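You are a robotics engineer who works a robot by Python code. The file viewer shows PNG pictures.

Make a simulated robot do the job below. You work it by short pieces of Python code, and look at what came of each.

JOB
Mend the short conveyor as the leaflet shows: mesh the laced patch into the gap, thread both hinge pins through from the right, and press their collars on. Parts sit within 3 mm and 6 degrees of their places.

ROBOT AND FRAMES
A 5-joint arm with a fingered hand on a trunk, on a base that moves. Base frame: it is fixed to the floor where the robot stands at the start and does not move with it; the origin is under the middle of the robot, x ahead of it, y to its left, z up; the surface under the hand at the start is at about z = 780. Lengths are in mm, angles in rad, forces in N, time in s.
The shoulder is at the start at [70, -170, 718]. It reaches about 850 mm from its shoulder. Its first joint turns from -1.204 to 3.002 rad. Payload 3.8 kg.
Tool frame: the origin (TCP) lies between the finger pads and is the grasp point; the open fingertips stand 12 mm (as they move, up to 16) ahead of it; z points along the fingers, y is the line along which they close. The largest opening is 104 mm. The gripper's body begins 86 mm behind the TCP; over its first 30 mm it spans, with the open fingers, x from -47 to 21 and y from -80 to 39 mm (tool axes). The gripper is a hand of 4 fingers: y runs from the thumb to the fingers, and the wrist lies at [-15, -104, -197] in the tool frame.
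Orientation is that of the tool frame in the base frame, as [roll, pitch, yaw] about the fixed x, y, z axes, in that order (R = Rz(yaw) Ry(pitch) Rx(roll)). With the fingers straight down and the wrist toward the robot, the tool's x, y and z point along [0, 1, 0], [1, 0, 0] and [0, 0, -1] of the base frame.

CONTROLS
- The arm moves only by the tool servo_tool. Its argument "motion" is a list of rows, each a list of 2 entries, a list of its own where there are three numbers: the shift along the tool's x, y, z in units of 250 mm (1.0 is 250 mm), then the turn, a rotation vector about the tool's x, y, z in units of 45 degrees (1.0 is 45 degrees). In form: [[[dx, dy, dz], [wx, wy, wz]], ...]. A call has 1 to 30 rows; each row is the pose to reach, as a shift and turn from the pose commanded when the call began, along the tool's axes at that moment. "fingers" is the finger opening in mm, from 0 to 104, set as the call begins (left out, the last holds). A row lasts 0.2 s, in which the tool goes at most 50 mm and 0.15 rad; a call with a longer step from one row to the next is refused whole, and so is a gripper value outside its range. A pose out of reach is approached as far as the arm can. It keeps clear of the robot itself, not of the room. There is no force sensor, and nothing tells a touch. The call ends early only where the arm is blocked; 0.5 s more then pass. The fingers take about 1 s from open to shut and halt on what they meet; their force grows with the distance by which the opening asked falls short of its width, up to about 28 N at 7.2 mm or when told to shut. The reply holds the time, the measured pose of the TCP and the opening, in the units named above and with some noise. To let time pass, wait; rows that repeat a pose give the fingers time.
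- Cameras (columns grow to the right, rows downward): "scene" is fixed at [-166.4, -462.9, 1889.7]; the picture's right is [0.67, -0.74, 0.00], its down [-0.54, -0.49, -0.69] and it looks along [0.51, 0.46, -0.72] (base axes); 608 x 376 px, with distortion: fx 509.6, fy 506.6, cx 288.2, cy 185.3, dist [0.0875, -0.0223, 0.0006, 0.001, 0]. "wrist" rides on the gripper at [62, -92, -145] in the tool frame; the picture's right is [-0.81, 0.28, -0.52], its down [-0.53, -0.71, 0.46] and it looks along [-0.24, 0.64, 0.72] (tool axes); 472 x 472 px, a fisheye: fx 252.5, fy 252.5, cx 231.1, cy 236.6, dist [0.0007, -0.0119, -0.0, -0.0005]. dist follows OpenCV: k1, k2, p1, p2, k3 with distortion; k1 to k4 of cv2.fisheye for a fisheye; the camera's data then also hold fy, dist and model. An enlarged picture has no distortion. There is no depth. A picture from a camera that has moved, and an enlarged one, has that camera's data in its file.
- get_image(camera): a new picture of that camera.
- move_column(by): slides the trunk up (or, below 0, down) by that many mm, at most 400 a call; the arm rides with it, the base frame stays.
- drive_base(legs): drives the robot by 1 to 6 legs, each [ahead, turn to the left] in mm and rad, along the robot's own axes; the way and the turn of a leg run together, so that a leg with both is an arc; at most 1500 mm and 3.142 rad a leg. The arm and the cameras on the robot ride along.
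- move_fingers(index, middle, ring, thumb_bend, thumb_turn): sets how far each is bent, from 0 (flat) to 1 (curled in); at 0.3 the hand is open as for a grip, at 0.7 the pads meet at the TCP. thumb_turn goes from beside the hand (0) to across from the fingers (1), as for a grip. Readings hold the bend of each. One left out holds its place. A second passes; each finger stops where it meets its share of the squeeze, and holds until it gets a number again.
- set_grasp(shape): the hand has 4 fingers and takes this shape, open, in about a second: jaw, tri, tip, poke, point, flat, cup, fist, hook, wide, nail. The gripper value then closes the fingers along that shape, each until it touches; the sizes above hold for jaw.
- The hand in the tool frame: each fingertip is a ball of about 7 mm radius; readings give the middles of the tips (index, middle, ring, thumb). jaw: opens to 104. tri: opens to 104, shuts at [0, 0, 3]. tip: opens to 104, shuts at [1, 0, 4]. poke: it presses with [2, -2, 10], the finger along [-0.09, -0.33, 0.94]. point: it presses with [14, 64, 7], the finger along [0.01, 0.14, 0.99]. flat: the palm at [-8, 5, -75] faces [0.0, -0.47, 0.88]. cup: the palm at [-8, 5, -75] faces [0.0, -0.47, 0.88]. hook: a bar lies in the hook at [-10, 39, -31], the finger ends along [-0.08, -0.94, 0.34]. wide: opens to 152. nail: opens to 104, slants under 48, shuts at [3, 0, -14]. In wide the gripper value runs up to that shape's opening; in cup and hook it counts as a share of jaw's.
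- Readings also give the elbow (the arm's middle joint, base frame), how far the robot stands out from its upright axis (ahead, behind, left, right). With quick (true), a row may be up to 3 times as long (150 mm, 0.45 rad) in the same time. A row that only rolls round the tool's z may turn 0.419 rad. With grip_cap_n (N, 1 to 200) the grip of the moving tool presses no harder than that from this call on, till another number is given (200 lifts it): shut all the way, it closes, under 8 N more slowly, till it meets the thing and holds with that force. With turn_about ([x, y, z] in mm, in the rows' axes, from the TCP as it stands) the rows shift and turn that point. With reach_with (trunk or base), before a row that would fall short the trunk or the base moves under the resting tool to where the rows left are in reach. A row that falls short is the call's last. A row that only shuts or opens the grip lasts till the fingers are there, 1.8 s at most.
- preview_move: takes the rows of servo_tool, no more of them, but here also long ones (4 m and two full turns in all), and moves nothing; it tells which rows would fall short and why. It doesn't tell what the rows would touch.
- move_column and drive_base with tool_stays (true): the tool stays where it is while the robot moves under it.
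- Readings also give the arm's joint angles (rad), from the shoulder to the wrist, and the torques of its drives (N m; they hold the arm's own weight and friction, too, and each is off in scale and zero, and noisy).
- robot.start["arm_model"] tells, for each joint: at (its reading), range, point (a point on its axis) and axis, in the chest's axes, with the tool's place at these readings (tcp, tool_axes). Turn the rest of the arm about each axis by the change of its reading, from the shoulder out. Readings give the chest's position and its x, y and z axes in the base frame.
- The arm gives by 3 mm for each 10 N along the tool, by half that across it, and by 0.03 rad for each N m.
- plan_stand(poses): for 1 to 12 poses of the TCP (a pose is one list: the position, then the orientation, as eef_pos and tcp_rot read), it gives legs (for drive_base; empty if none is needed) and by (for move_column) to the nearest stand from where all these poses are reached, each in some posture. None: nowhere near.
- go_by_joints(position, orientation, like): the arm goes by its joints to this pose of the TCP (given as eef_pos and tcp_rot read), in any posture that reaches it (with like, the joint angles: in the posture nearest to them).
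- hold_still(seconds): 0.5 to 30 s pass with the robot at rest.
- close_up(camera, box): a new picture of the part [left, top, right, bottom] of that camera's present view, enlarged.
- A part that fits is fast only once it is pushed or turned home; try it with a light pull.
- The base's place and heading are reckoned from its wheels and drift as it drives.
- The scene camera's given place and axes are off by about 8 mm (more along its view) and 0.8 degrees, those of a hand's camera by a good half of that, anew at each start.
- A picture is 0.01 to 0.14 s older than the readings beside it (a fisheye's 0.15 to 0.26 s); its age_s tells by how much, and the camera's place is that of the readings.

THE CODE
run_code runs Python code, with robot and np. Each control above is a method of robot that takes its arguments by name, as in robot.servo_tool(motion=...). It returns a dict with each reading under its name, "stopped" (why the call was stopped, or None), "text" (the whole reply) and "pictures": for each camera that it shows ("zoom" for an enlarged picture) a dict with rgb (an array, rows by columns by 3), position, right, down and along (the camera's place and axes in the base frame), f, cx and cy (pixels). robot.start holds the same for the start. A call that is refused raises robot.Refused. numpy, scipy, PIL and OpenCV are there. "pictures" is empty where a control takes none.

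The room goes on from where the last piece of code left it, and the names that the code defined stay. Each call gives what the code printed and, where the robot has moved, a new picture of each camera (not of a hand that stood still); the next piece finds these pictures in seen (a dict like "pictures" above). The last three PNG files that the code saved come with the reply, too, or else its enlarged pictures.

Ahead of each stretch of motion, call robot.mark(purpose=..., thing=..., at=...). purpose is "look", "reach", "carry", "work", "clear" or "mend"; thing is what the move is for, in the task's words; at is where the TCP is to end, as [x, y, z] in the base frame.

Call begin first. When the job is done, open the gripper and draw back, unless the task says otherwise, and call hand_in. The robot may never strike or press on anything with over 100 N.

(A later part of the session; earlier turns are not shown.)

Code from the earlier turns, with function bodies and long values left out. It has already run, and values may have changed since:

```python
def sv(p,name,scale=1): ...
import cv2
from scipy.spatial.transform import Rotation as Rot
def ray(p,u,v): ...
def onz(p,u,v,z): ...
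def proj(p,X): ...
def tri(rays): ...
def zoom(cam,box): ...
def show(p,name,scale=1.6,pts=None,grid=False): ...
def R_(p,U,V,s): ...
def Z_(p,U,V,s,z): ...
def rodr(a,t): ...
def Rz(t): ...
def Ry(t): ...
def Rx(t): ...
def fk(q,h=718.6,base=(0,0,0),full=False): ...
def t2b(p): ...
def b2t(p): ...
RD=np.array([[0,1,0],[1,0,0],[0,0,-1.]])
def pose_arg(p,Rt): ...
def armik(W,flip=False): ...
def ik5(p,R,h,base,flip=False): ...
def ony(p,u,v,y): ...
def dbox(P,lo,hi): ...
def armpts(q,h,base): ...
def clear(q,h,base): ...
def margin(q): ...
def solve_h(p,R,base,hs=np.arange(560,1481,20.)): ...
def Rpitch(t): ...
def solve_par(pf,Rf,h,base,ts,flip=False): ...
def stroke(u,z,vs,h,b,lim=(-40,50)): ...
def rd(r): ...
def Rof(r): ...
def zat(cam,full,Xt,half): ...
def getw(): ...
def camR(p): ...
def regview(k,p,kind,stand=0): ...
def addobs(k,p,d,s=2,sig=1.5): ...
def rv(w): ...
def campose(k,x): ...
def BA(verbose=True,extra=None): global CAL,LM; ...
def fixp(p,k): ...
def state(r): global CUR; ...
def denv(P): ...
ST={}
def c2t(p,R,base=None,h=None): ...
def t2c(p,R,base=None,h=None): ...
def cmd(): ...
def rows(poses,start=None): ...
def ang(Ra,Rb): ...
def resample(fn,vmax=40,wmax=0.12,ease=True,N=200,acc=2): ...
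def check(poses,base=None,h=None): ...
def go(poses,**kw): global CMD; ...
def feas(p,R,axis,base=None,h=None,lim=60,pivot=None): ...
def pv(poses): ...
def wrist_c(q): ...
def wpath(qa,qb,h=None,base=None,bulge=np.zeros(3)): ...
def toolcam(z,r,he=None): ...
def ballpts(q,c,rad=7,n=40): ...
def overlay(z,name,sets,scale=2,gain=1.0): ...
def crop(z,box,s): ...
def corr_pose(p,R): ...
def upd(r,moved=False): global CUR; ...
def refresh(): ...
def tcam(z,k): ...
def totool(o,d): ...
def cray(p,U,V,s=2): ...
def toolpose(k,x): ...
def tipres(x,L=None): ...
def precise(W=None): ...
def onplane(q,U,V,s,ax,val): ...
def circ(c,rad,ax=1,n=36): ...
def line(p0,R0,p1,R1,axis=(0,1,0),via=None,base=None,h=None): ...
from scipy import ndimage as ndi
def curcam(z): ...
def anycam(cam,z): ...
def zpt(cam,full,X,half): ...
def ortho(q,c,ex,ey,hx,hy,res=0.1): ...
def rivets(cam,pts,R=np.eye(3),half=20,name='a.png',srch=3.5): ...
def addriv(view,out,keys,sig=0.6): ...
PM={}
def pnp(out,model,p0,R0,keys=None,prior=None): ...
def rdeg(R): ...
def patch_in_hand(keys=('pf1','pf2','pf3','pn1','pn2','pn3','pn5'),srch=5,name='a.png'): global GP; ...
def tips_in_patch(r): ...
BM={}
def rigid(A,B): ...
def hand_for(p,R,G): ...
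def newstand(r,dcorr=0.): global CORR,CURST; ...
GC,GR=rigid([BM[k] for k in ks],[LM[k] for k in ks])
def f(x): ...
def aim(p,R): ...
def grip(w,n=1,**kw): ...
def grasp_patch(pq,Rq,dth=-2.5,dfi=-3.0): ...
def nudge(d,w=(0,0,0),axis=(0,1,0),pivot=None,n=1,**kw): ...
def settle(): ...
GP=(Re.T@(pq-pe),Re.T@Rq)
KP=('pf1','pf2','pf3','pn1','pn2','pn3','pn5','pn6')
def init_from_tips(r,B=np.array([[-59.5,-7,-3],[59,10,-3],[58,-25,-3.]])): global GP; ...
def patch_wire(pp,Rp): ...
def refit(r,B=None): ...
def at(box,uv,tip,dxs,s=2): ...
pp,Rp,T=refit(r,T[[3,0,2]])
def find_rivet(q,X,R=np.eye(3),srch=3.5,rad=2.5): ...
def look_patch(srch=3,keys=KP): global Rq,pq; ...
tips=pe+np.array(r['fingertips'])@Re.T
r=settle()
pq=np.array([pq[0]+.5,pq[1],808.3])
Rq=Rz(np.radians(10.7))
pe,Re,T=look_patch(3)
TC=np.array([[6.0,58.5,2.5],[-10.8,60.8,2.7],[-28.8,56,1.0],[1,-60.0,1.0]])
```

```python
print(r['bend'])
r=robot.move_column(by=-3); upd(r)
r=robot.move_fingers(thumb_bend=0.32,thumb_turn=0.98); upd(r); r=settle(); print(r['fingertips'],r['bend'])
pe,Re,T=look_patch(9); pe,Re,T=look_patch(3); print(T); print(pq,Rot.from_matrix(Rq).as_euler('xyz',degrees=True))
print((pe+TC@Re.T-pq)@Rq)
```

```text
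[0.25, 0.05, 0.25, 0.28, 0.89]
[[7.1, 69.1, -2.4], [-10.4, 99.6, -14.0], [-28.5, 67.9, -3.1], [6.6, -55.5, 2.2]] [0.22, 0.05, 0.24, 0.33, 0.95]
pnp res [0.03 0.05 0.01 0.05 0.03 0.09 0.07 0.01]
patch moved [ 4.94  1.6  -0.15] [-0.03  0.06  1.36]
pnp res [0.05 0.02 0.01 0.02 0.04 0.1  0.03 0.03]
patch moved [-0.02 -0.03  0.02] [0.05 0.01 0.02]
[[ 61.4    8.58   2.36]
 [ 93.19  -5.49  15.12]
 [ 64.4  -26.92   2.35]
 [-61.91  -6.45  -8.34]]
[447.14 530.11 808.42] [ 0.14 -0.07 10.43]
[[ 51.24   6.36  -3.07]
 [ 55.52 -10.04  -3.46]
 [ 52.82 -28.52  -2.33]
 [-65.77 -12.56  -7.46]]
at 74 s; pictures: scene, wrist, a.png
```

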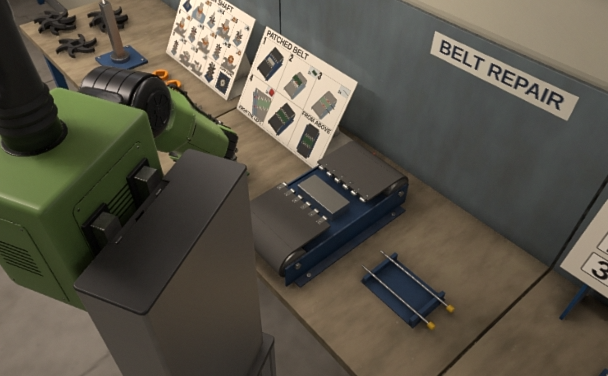

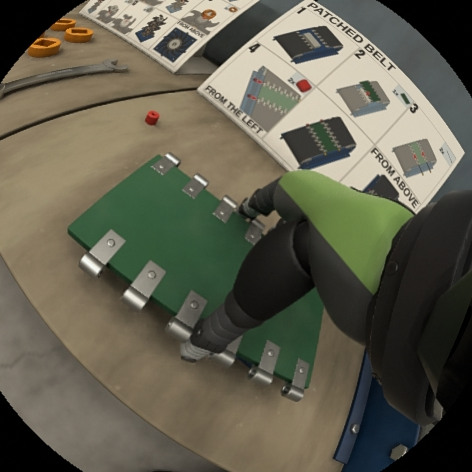

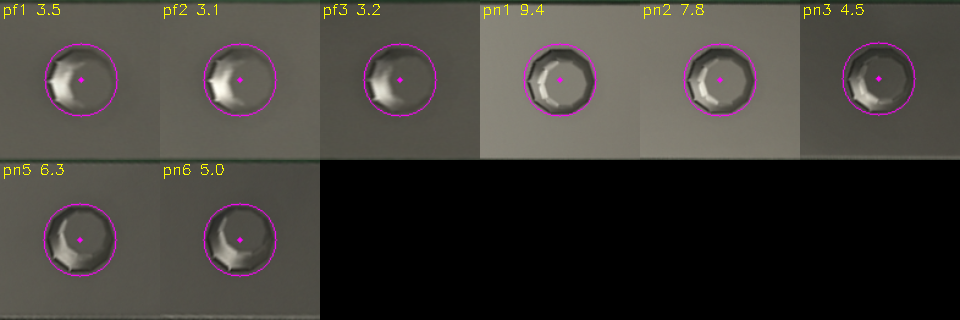

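```python
r=robot.move_column(by=-2); upd(r)
r=robot.move_fingers(index=0.5,ring=0.5); upd(r); print(r['fingertips']); r=settle(); print(r['fingertips'],r['bend'])
init_from_tips(r,np.array([[-61.5,-7,-8],[59,8.5,-3],[59,-26.5,-3.]]))
pp,Rp=patch_in_hand(KP,srch=7); pp,Rp,T=refit(r)
```

```text
[[7.0, 64.7, 0.2], [-10.4, 99.6, -14.0], [-30.2, 57.2, -0.6], [6.1, -60.4, 2.1]]
[[7.8, 64.1, 0.8], [-10.4, 99.6, -14.0], [-30.2, 55.7, 0.4], [6.1, -60.4, 1.7]] [0.27, 0.05, 0.33, 0.33, 0.95]
pnp res [0.05 0.03 0.02 0.06 0.05 0.07 0.06 0.03]
moved in hand [ 0.58  0.49 -0.34] [-0.85  0.72 -0.22]
pnp res [0.05 0.02 0.01 0.02 0.04 0.1  0.03 0.03]
moved in hand [-0.03 -0.03  0.02] [0.06 0.02 0.02]
pnp res [0.01 0.   0.01 0.03 0.02 0.07 0.03 0.03]
moved in hand [-0.03 -0.01  0.04] [-0.02 -0.02 -0.01]
[[ 60.38  10.51  -1.61]
 [ 97.29  -3.08  14.64]
 [ 57.21 -28.28  -2.26]
 [-62.55  -7.95  -8.75]]
[445.47 528.28 807.83] [ 0.04 -0.15  9.52]
at 76 s; pictures: scene, wrist, b.png, a.png
```

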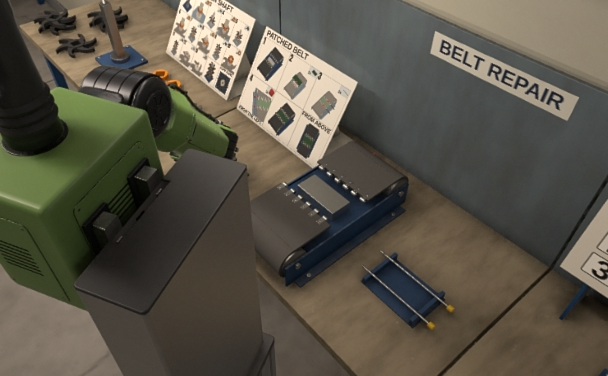

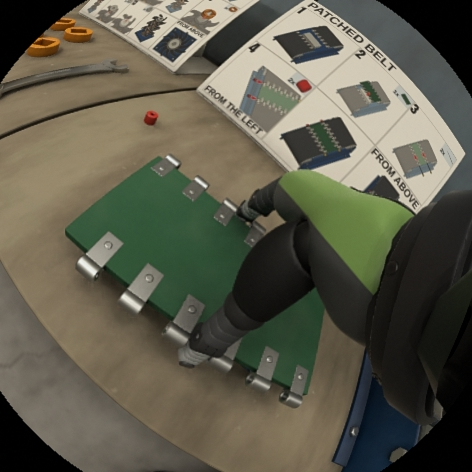

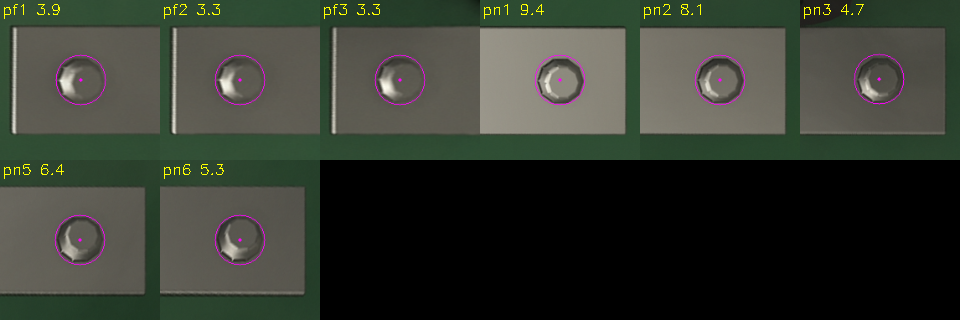

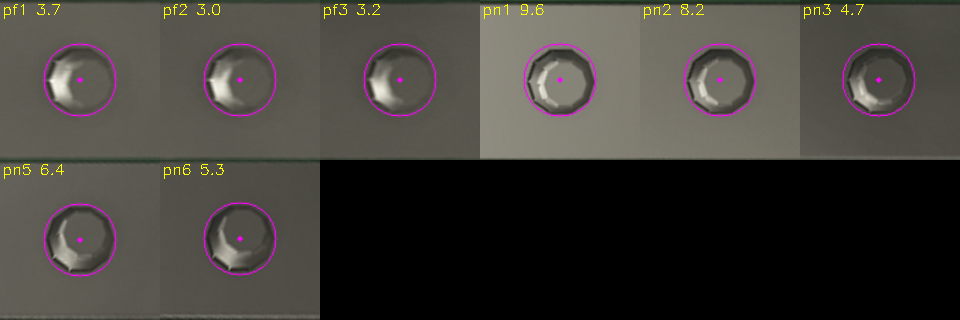

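```python
r=robot.servo_tool(motion=[[[0,0,0],[0,0,0]]],grip_cap_n=23); upd(r)
r=robot.move_fingers(index=0.5,ring=0.5); upd(r); print(r['fingertips']); r=settle(); print(r['fingertips'],r['bend'])
init_from_tips(r,T[[3,0,2]]); pp,Rp=patch_in_hand(KP,srch=7); pp,Rp,T=refit(r)
```

```text
[[7.6, 61.9, 0.9], [-10.4, 99.6, -14.0], [-28.2, 54.8, -0.8], [7.2, -61.4, 1.5]]
[[6.1, 61.7, 1.5], [-10.4, 99.6, -14.0], [-28.2, 54.8, -0.8], [7.2, -61.4, 1.5]] [0.29, 0.05, 0.34, 0.07, 0.95]
pnp res [0.02 0.02 0.02 0.08 0.03 0.05 0.09 0.07]
moved in hand [ 0.25 -0.78  0.82] [3.22 0.72 0.44]
pnp res [0.02 0.01 0.02 0.04 0.04 0.02 0.03 0.02]
moved in hand [ 0.01  0.06 -0.01] [-0.06 -0.   -0.06]
pnp res [0.02 0.   0.01 0.02 0.04 0.1  0.03 0.02]
moved in hand [-0.03 -0.02  0.01] [0.04 0.02 0.02]
[[ 59.55   8.78  -2.75]
 [ 98.53  -2.66  14.54]
 [ 57.36 -26.18  -1.29]
 [-62.35  -7.07  -9.33]]
[444.37 527.5  809.01] [0.1  0.23 9.28]
at 78 s; pictures: scene, wrist, b.png, a.png
```

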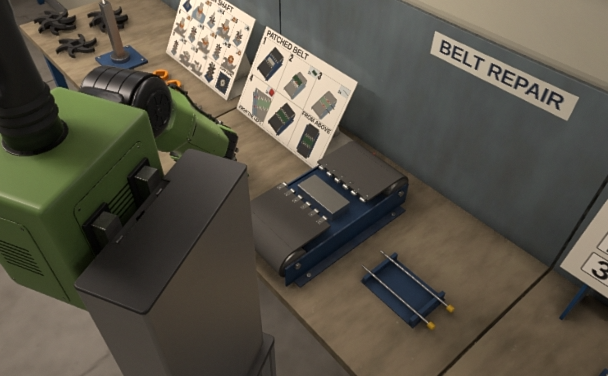

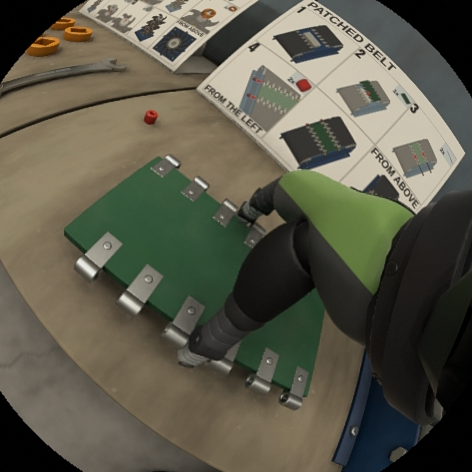

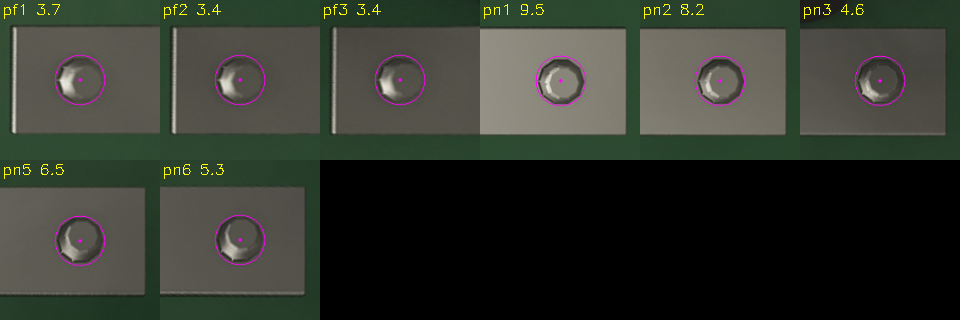

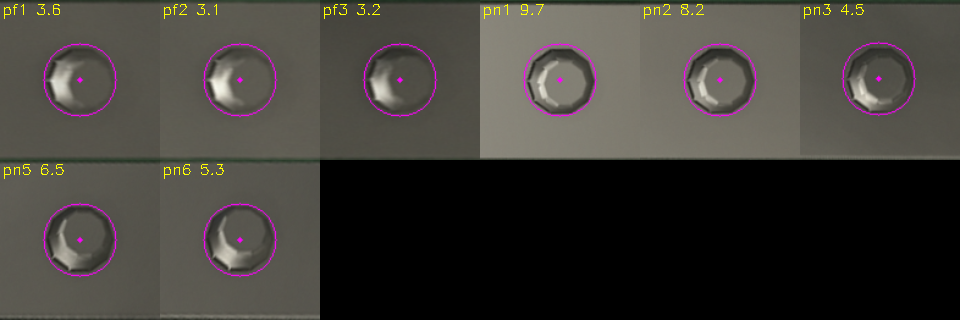

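```python
robot.mark(purpose='carry',thing='laced patch',at=[float(x) for x in t2b([582,182,897])])
r=robot.move_column(by=12); upd(r); r=settle(); print(r['fingertips'])
pp,Rp,T=refit(r)
```

```text
[[5.3, 61.1, 0.8], [-10.4, 99.6, -14.0], [-28.8, 53.9, -0.2], [5.6, -61.3, 1.1]]
pnp res [0.02 0.03 0.07 0.05 0.04 0.07 0.07 0.05]
moved in hand [-0.28 -0.67 -1.05] [-2.5   0.07  0.07]
pnp res [0.02 0.03 0.08 0.04 0.07 0.07 0.07 0.04]
moved in hand [-0.06 -0.04  0.04] [0.02 0.02 0.01]
[[ 59.5    8.49  -0.21]
 [ 98.84  -2.83  16.29]
 [ 57.01 -26.26  -1.56]
 [-61.54  -7.56  -8.8 ]]
[442.96 527.65 818.56] [-2.11  0.45  9.36]
at 80 s; pictures: scene, wrist, b.png, a.png
```

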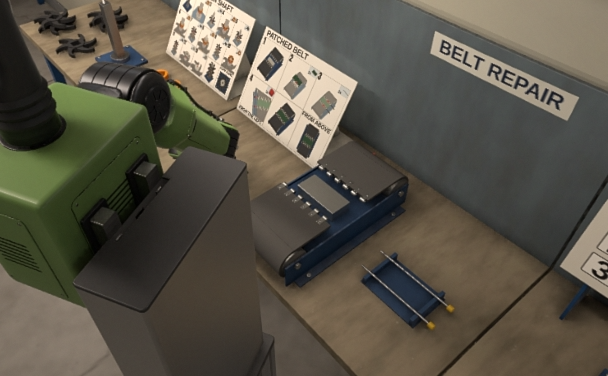

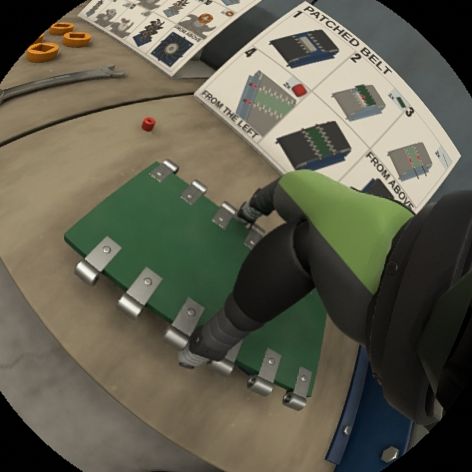

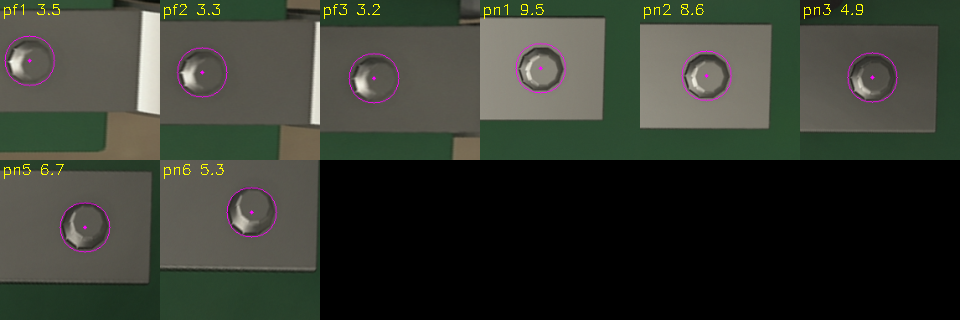

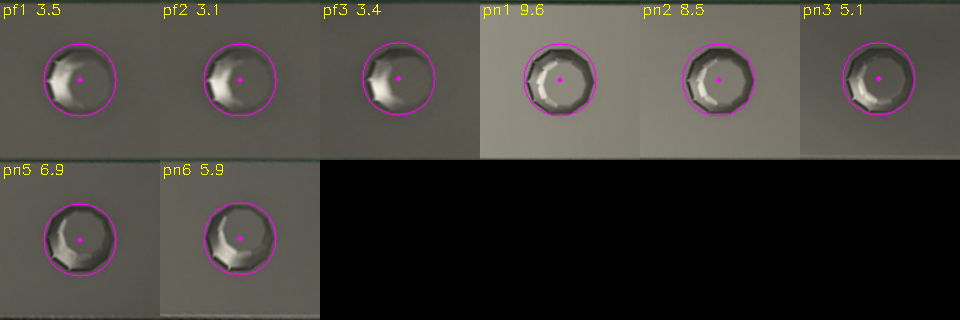

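```python
r=robot.hold_still(seconds=2); upd(r); print(r['fingertips'])
pp,Rp=patch_in_hand(KP,srch=6); print(tips_in_patch(r)); print(pp,Rot.from_matrix(Rp).as_euler('xyz',degrees=True))
```

```text
[[5.3, 61.1, 0.8], [-10.4, 99.6, -14.0], [-28.8, 53.9, -0.2], [5.6, -61.3, 1.1]]
pnp res [0.03 0.02 0.05 0.06 0.06 0.09 0.08 0.04]
moved in hand [ 0.05  0.02 -0.09] [-0.04 -0.03  0.02]
[[ 59.45   8.45  -0.13]
 [ 98.79  -2.9   16.34]
 [ 56.94 -26.3   -1.51]
 [-61.6   -7.54  -8.69]]
[442.9  527.69 818.46] [-2.14  0.43  9.39]
at 82 s; pictures: scene, wrist, a.png
```

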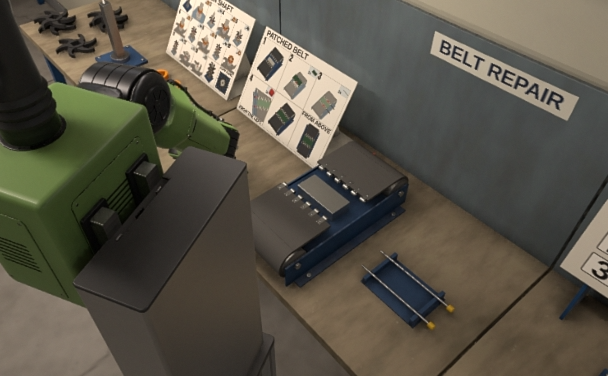

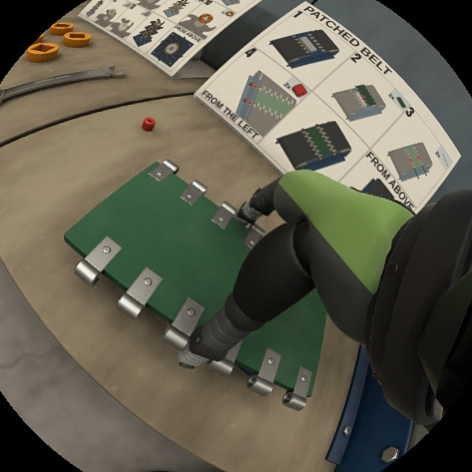

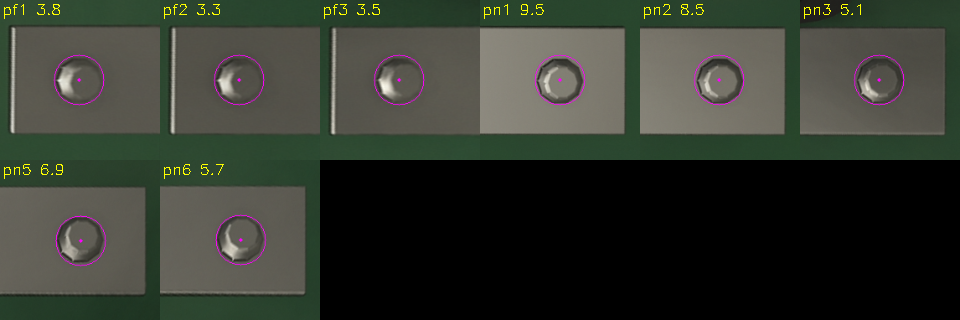

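```python
r=robot.move_fingers(index=0.5); upd(r); print(r['fingertips']); r=settle(); print(r['fingertips'],r['bend'])
pp,Rp=patch_in_hand(KP,srch=8); pp,Rp,T=refit(r)
```

```text
[[6.7, 59.1, 1.9], [-10.4, 99.6, -14.0], [-29.6, 52.4, -0.1], [6.7, -63.7, -0.3]]
[[7.1, 59.1, 1.9], [-10.4, 99.6, -14.0], [-29.6, 52.4, -0.1], [6.7, -63.7, -0.3]] [0.32, 0.05, 0.35, 0.06, 0.95]
pnp res [0.01 0.02 0.03 0.06 0.02 0.1  0.08 0.04]
moved in hand [-1.82 -0.53 -0.62] [-1.67 -0.1   0.59]
pnp res [0.01 0.02 0.07 0.02 0.04 0.09 0.07 0.03]
moved in hand [-0.04 -0.04  0.05] [0.01 0.01 0.  ]
pnp res [0.03 0.01 0.1  0.03 0.01 0.09 0.12 0.03]
moved in hand [ 0.04  0.   -0.04] [-0.02 -0.06 -0.  ]
[[ 59.28   9.68  -0.22]
 [100.61  -4.18  17.08]
 [ 57.19 -27.58  -1.81]
 [-62.37  -5.78  -7.06]]
[441.2  527.12 817.96] [-3.82  0.56  9.96]
at 83 s; pictures: scene, wrist, b.png, a.png
```

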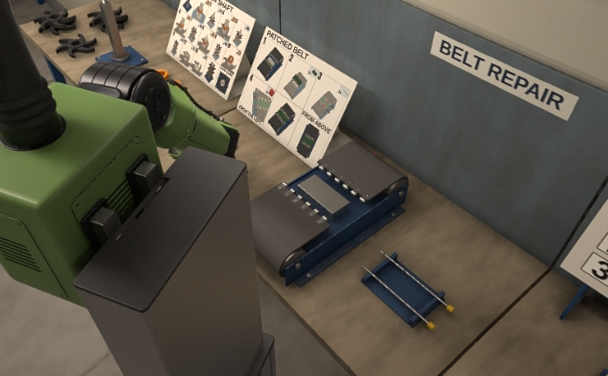

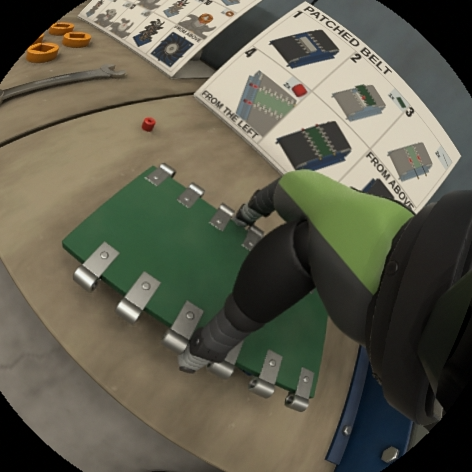

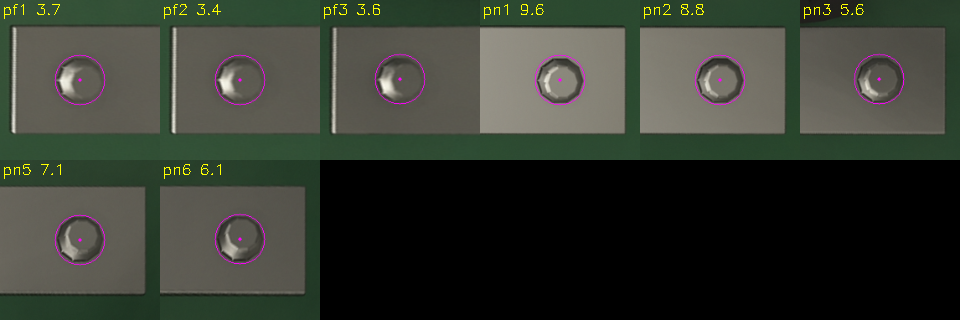

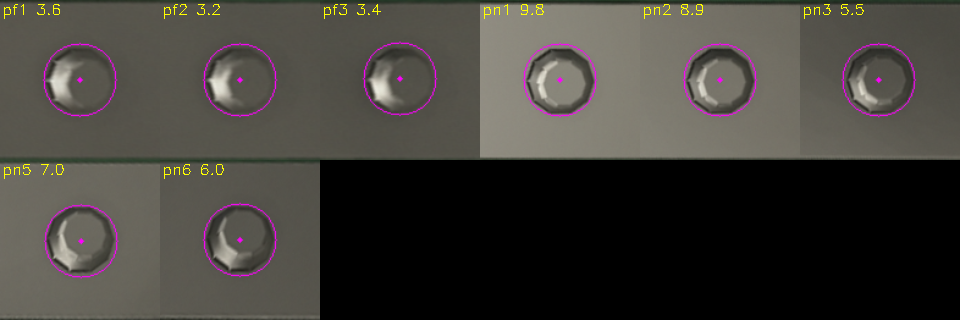

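```python
r=robot.move_column(by=float(1484-ST['h'])); upd(r); print(r['fingertips'])
p0,R0=cmd(); print(p0)
ax=R0[:,0]
fn=line(p0,R0,p0+[20,-5,92],R0,axis=Rp[:,1])
path=resample(fn,9,0.03,N=30,acc=3); check(path); print(path[-1][0],rdeg(path[-1][1]@R0.T))
if r['finger_gap']>100:
    r=go(path); print(r['fingertips']); r=settle(); pp,Rp,T=refit(r)
```

```text
[[7.1, 59.1, 1.9], [-10.4, 99.6, -14.0], [-29.6, 52.4, -0.1], [6.7, -63.7, -0.3]]
[445.36 520.   850.  ]
rows 14 max res 0.0000 min margin 0.79 min clear 127
[465.36 515.   942.  ] [ 1.73 -9.81  0.67]
t 87.3 at [461.92 517.65 942.8 ] err [-3.45  2.65  0.8 ] rot err [0.35 0.16 0.17] gap 107.8
[[7.1, 59.1, 1.9], [-10.4, 99.6, -14.0], [-29.6, 52.4, -0.1], [6.7, -63.7, -0.3]]
pnp res [0.03 0.03 0.07 0.06 0.03 0.04 0.04 0.03]
moved in hand [-0.06 -0.01 -0.16] [-0.26 -0.08 -0.01]
pnp res [0.01 0.   0.01 0.03 0.07 0.02 0.01 0.01]
moved in hand [-0.01 -0.    0.  ] [-0.01 -0.03  0.  ]
[[ 59.38   9.65  -0.09]
 [100.72  -4.33  17.09]
 [ 57.26 -27.61  -1.86]
 [-62.29  -5.72  -6.87]]
[461.29 521.28 946.62] [-4.15 -9.17 10.54]
at 88 s; pictures: scene, wrist, b.png, a.png
```

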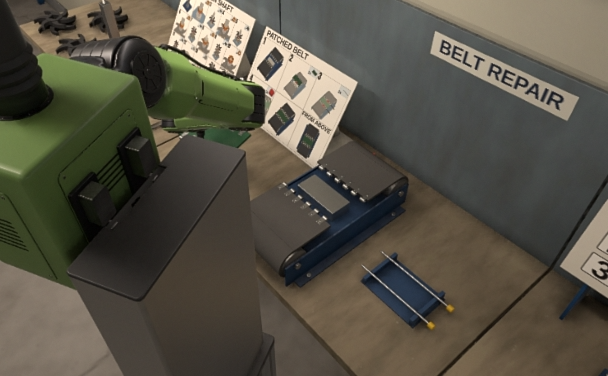

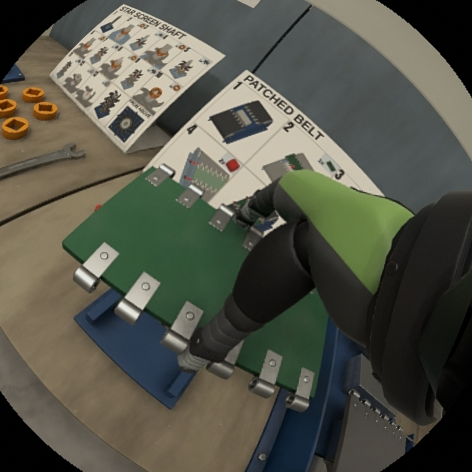

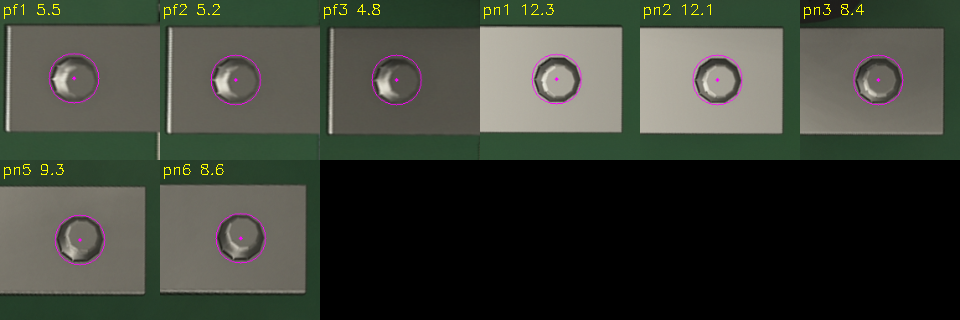

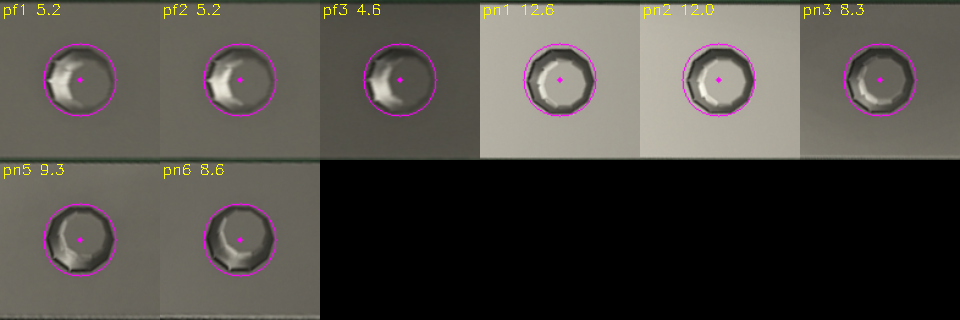

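```python
ph,Rh=hand_for(GC+[0,0,20],GR,GP); print(ph,rdeg(Rh@RD.T))
for be in (66,70,74,78):
    b=(ST['base'][0],ST['base'][1],np.radians(be)); print(be,[(round(h),q_,round(clear(q_,h,b))) for h,q_ in solve_h(ph,Rh,b,np.arange(1000,1530,15.)) if margin(q_)>0])
```

```text
[583.76 180.89 904.4 ] [ 5.46 -3.79  6.92]
66 [(1408, array([-0.26,  0.7 ,  1.74, -1.13,  1.37]), 78)]
70 [(1424, array([-0.34,  0.76,  1.7 , -1.07,  1.51]), 78)]
74 [(1435, array([-0.44,  0.82,  1.68, -1.02,  1.65]), 78)]
78 [(1442, array([-0.54,  0.88,  1.66, -0.98,  1.8 ]), 78)]
at 88 s; pictures: none, as the robot has not moved
```

```python
turn=np.radians(68)-ST['base'][2]
r=robot.drive_base(legs=[[0,float(turn/0.985)]]); newstand(r,-0.0125*turn); print(r['stopped'],np.degrees(ST['base'][2]),r['fingertips'])
r=settle(); pp,Rp,T=refit(r)
```

```text
None 68.53038100476992 [[7.1, 59.1, 1.9], [-10.4, 99.6, -14.0], [-27.5, 52.8, -0.1], [6.7, -63.7, -0.3]]
pnp res [0.03 0.04 0.01 0.07 0.04 0.05 0.03 0.04]
moved in hand [ 0.27  0.13 -0.18] [-0.2   0.25 -0.09]
pnp res [0.04 0.01 0.02 0.07 0.02 0.07 0.03 0.02]
moved in hand [ 0.04 -0.03 -0.02] [-0.09 -0.02 -0.02]
[[ 59.23   9.41   0.19]
 [100.58  -4.64  17.28]
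 [ 57.28 -25.72  -1.6 ]
 [-62.42  -6.02  -6.72]]
[693.29  -2.73 945.83] [ -4.52  -9.07 -38.08]
at 91 s; pictures: scene, wrist, b.png, a.png
```

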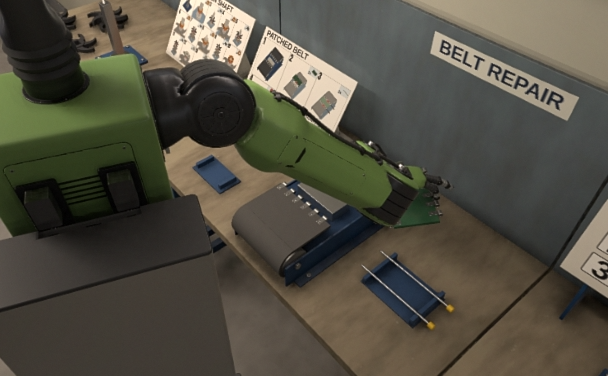

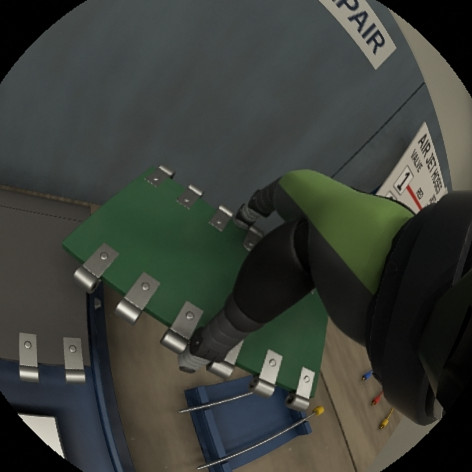

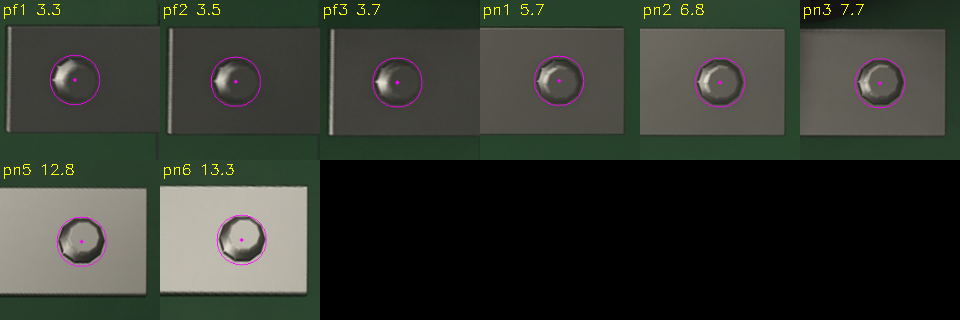

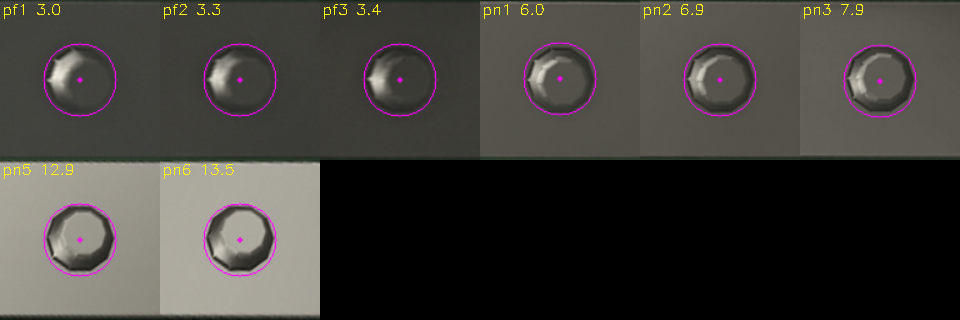

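```python
RT=GR@Ry(np.radians(2.5))
ph,Rh=hand_for(GC+[0,0,18],RT,GP)
hG,qG=solve_h(ph,Rh,ST['base'],np.arange(1200,1530,15.))[-1]; print(hG,ST['h'])
p0,R0=cmd(); qa=ik5(p0,R0,ST['h'],ST['base'])[0]
path=resample(wpath(qa,qG),13,0.04,acc=4); check(path)
print(np.array([[*p,*np.degrees(np.arcsin((R@GP[1])[2,:2]))] for p,R in path])[::4])
robot.mark(purpose='carry',thing='laced patch',at=[float(x) for x in t2b(ph)])
if min(p[2] for p,R in path)>935 and hG<1460:
    r=go(path); print(r['fingertips'])
    if r['finger_gap']>100:
        r=robot.move_column(by=float(hG+27-ST['h'])); upd(r); r=settle(); pp,Rp,T=refit(r)
```

```text
1458.692734147261 1483.4
rows 23 max res 0.0001 min margin 0.79 min clear 102
[[690.45  -7.31 941.92   9.03  -4.89]
 [678.09  18.48 936.88   6.66  -5.39]
 [657.63  57.7  930.95   3.38  -5.31]
 [634.59  98.41 927.16   0.57  -4.27]
 [609.31 140.31 925.92  -1.5   -2.35]
 [587.12 175.35 927.05  -2.47  -0.26]]
at 91 s; pictures: none, as the robot has not moved
```

```python
path=resample(wpath(qa,qG,bulge=np.array([0,0,15.])),13,0.04,acc=4); check(path)
print(np.array([[*p,*np.degrees(np.arcsin((R@GP[1])[2,:2]))] for p,R in path])[::4])
r=go(path); print(r['fingertips']); r=settle(); pp,Rp,T=refit(r)
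ob,W=rivets('wrist',{k:GC+GR@BM[k] for k in ('n1','n2','n3','n4','n5','n6','f1','f2','f3')},srch=9,name='c.png')
for k,v in ob.items(): print(k,v['X']-GC-GR@BM[k],round(v['sc'],2))
```

```text
rows 23 max res 0.0001 min margin 0.79 min clear 103
[[690.74  -7.36 942.42   9.08  -4.87]
 [682.99  17.72 945.54   7.59  -5.13]
 [666.48  57.05 947.72   5.16  -4.96]
 [643.09  99.82 946.05   2.47  -3.9 ]
 [614.34 142.58 939.38  -0.19  -2.  ]
 [587.87 175.84 929.33  -2.25  -0.18]]
t 96.7 at [582.16 183.09 928.8 ] err [-1.54  2.56  1.4 ] rot err [ 0.29 -0.   -0.06] gap 106.9
[[7.2, 57.4, 1.6], [-10.4, 99.6, -14.0], [-27.5, 52.8, -0.1], [5.6, -62.3, -0.4]]
pnp res [0.04 0.01 0.06 0.03 0.04 0.08 0.04 0.06]
moved in hand [ 0.1  -0.16 -0.77] [-0.92 -0.07  0.05]
pnp res [0.05 0.04 0.04 0.05 0.06 0.05 0.06 0.04]
moved in hand [-0.    0.02  0.07] [0.03 0.07 0.01]
[[ 57.39   9.36   1.21]
 [100.45  -4.83  17.91]
 [ 57.13 -25.59  -1.3 ]
 [-61.03  -6.68  -6.03]]
[582.37 188.29 932.3 ] [-0.47  2.55 -0.26]
n1 [-0.2  1.4 -0. ] 11.47
n2 [-0.3  1.2 -0. ] 11.5
n3 [-0.3  1.2  0. ] 10.72
n4 [-0.4  1.1  0. ] 9.17
n5 [-0.5  1.1 -0. ] 8.69
n6 [-0.6  1.   0. ] 10.43
f1 [ 7.1 -4.6  0. ] 2.09
f2 [-1.2 -8.1  0. ] 0.77
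f3 [ 4.1  7.5 -0. ] 0.43
at 97 s; pictures: scene, wrist, b.png, a.png, c.png
```

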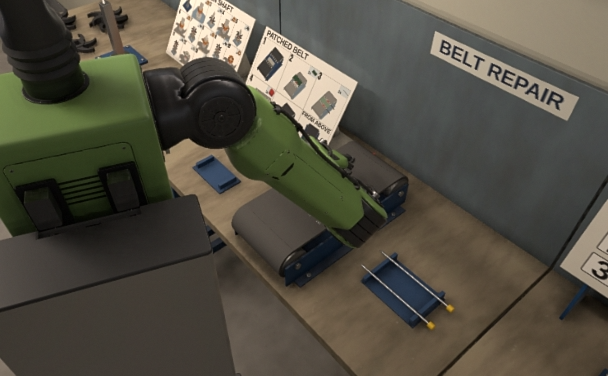

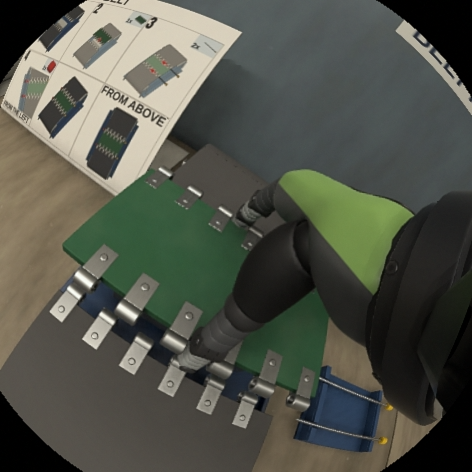

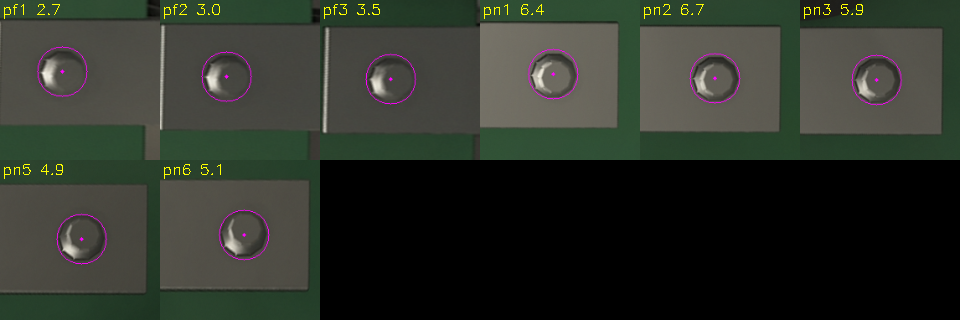

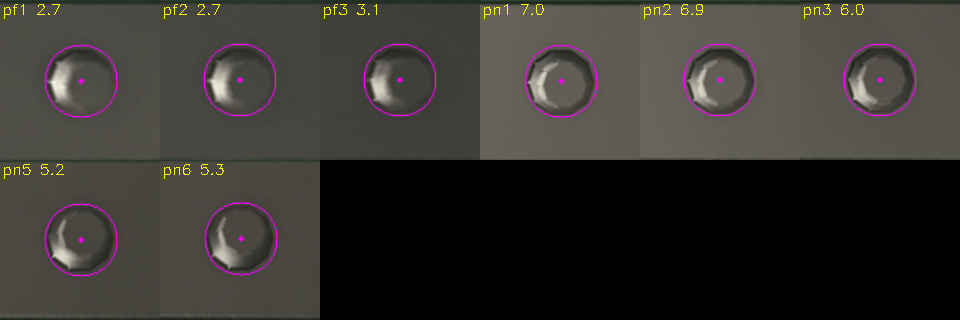

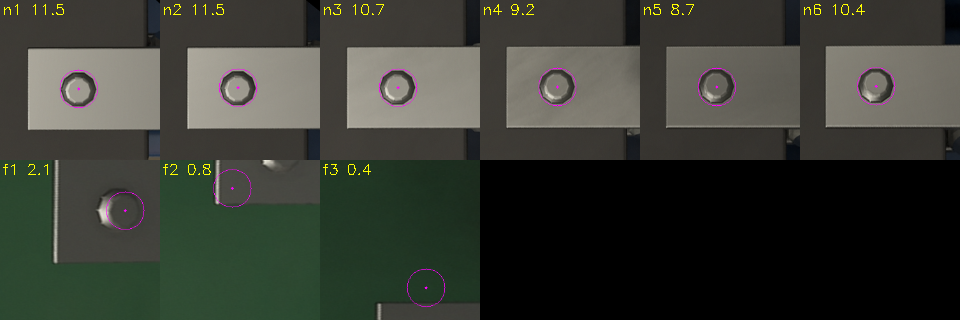

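```python
def look_belt(keys=('n1','n2','n3','n4','n5','n6'),srch=5,name='c.png'):
    global BC,BR
    ob,W=rivets('wrist',{k:BC+BR@BM[k] for k in keys},srch=srch,name=name)
    good=[k for k in keys if ob[k]['sc']>1.5]
    BC,BR=pnp(ob,BM,BC,GR,good,prior=np.array([0,0,0,.3,1.,0])); return ob,W
BC,BR=GC.copy(),GR.copy(); ob,W=look_belt(); print(BC-GC,rdeg(BR@GR.T))
rel=BR.T@(pp-BC); print('patch rel',rel,rdeg(BR.T@Rp))
r=nudge(BR@[-rel[0]-0.2,-rel[1]-0.5,0],w=[0.3,0,-rdeg(BR.T@Rp)[2]],pivot=pp)
r=robot.move_column(by=float(-(rel[2]-20.5))); upd(r); r=settle()
pp,Rp,T=refit(r); ob,W=look_belt(); rel=BR.T@(pp-BC); print('patch rel',rel,rdeg(BR.T@Rp)); print('tips rel belt',(pp+T@Rp.T-BC)@BR)
```

```text
pnp res [0.05 0.07 0.05 0.03 0.04 0.03]
[-0.46  1.02  0.42] [ 0.05 -0.   -0.13]
patch rel [ 0.62  1.83 44.33] [-0.61  2.47  0.05]
slack turn 0.0
t 97.8 at [581.52 180.99 928.3 ] err [-1.29  2.8   0.95] rot err [-0.01 -0.01 -0.  ] gap 106.9
pnp res [0.06 0.02 0.02 0.05 0.02 0.05 0.06 0.03]
moved in hand [ 0.    0.01 -0.08] [-0.08 -0.06 -0.01]
pnp res [0.05 0.02 0.03 0.01 0.03 0.09 0.06 0.04]
moved in hand [-0.04 -0.03  0.06] [0.03 0.01 0.01]
[[ 57.44   9.38   1.19]
 [100.51  -4.83  17.83]
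 [ 57.18 -25.57  -1.35]
 [-61.    -6.65  -5.96]]
[580.89 184.66 908.29] [-0.27  2.59 -0.04]
pnp res [0.03 0.04 0.05 0.04 0.04 0.03]
patch rel [ 0.13 -0.62 20.01] [-0.38  2.51  0.17]
tips rel belt [[ 57.54   8.93  18.61]
 [101.34  -5.05  33.45]
 [ 57.27 -26.04  16.31]
 [-61.04  -7.48  16.77]]
at 99 s; pictures: scene, wrist, b.png, a.png, c.png
```

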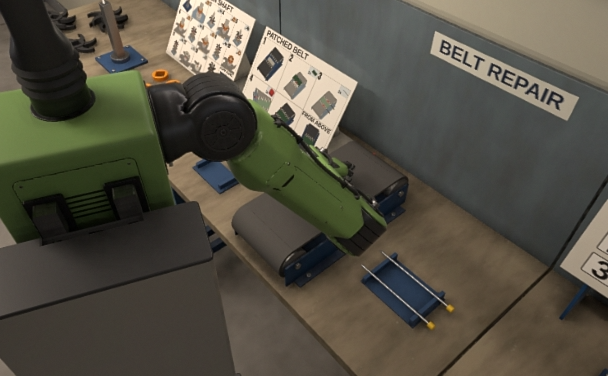

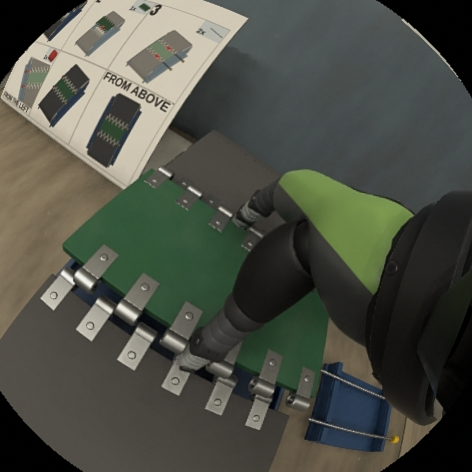

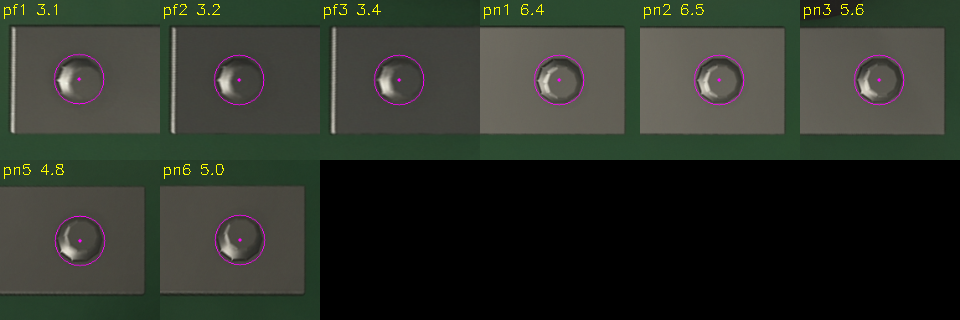

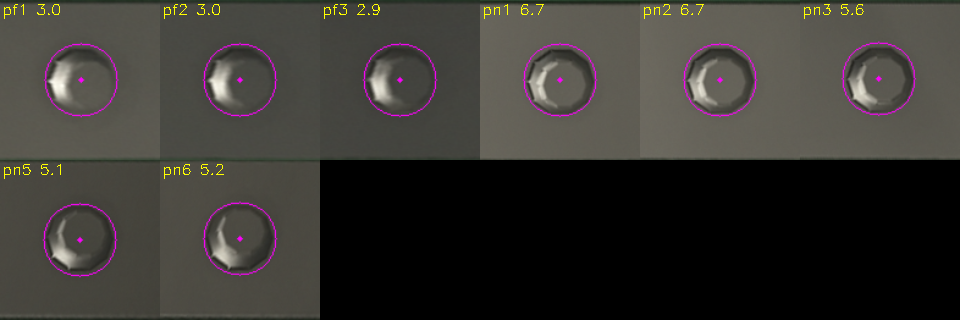

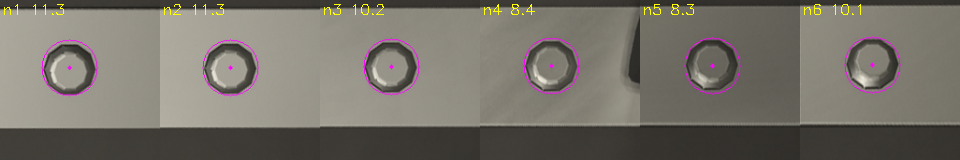

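```python
r=robot.move_column(by=-3.0); upd(r)
robot.mark(purpose='clear',thing='laced patch',at=[float(x) for x in t2b(cmd()[0])])
r=robot.move_fingers(index=0.26,ring=0.29,thumb_bend=0.22,thumb_turn=1.0); upd(r); r=settle(); print(r['fingertips'])
ob,W=look_belt(); pq,Rq=BC.copy(),BR.copy()
pe,Re,T=look_patch(9); pe,Re,T=look_patch(3); print('patch rel',BR.T@(pq-BC),rdeg(BR.T@Rq)); print(T)
```

```text
[[7.2, 62.6, 1.3], [-10.4, 99.6, -14.0], [-28.3, 61.7, -0.3], [-0.3, -68.8, -2.1]]
pnp res [0.03 0.05 0.03 0.04 0.04 0.02]
pnp res [0.01 0.03 0.04 0.03 0.03 0.05 0.02 0.01]
patch moved [ 0.5  -0.53 -0.03] [-0.04 -0.15 -0.24]
pnp res [0.01 0.   0.01 0.03 0.07 0.03 0.05 0.05]
patch moved [ 0.01 -0.02  0.02] [-0.01 -0.    0.02]
patch rel [ 0.52 -0.55 -0.01] [-0.05 -0.15 -0.22]
[[ 62.45  10.23  16.12]
 [101.17  -4.22  30.43]
 [ 66.09 -25.05  13.69]
 [-66.94 -14.09  14.8 ]]
at 102 s; pictures: scene, wrist, c.png, a.png
```

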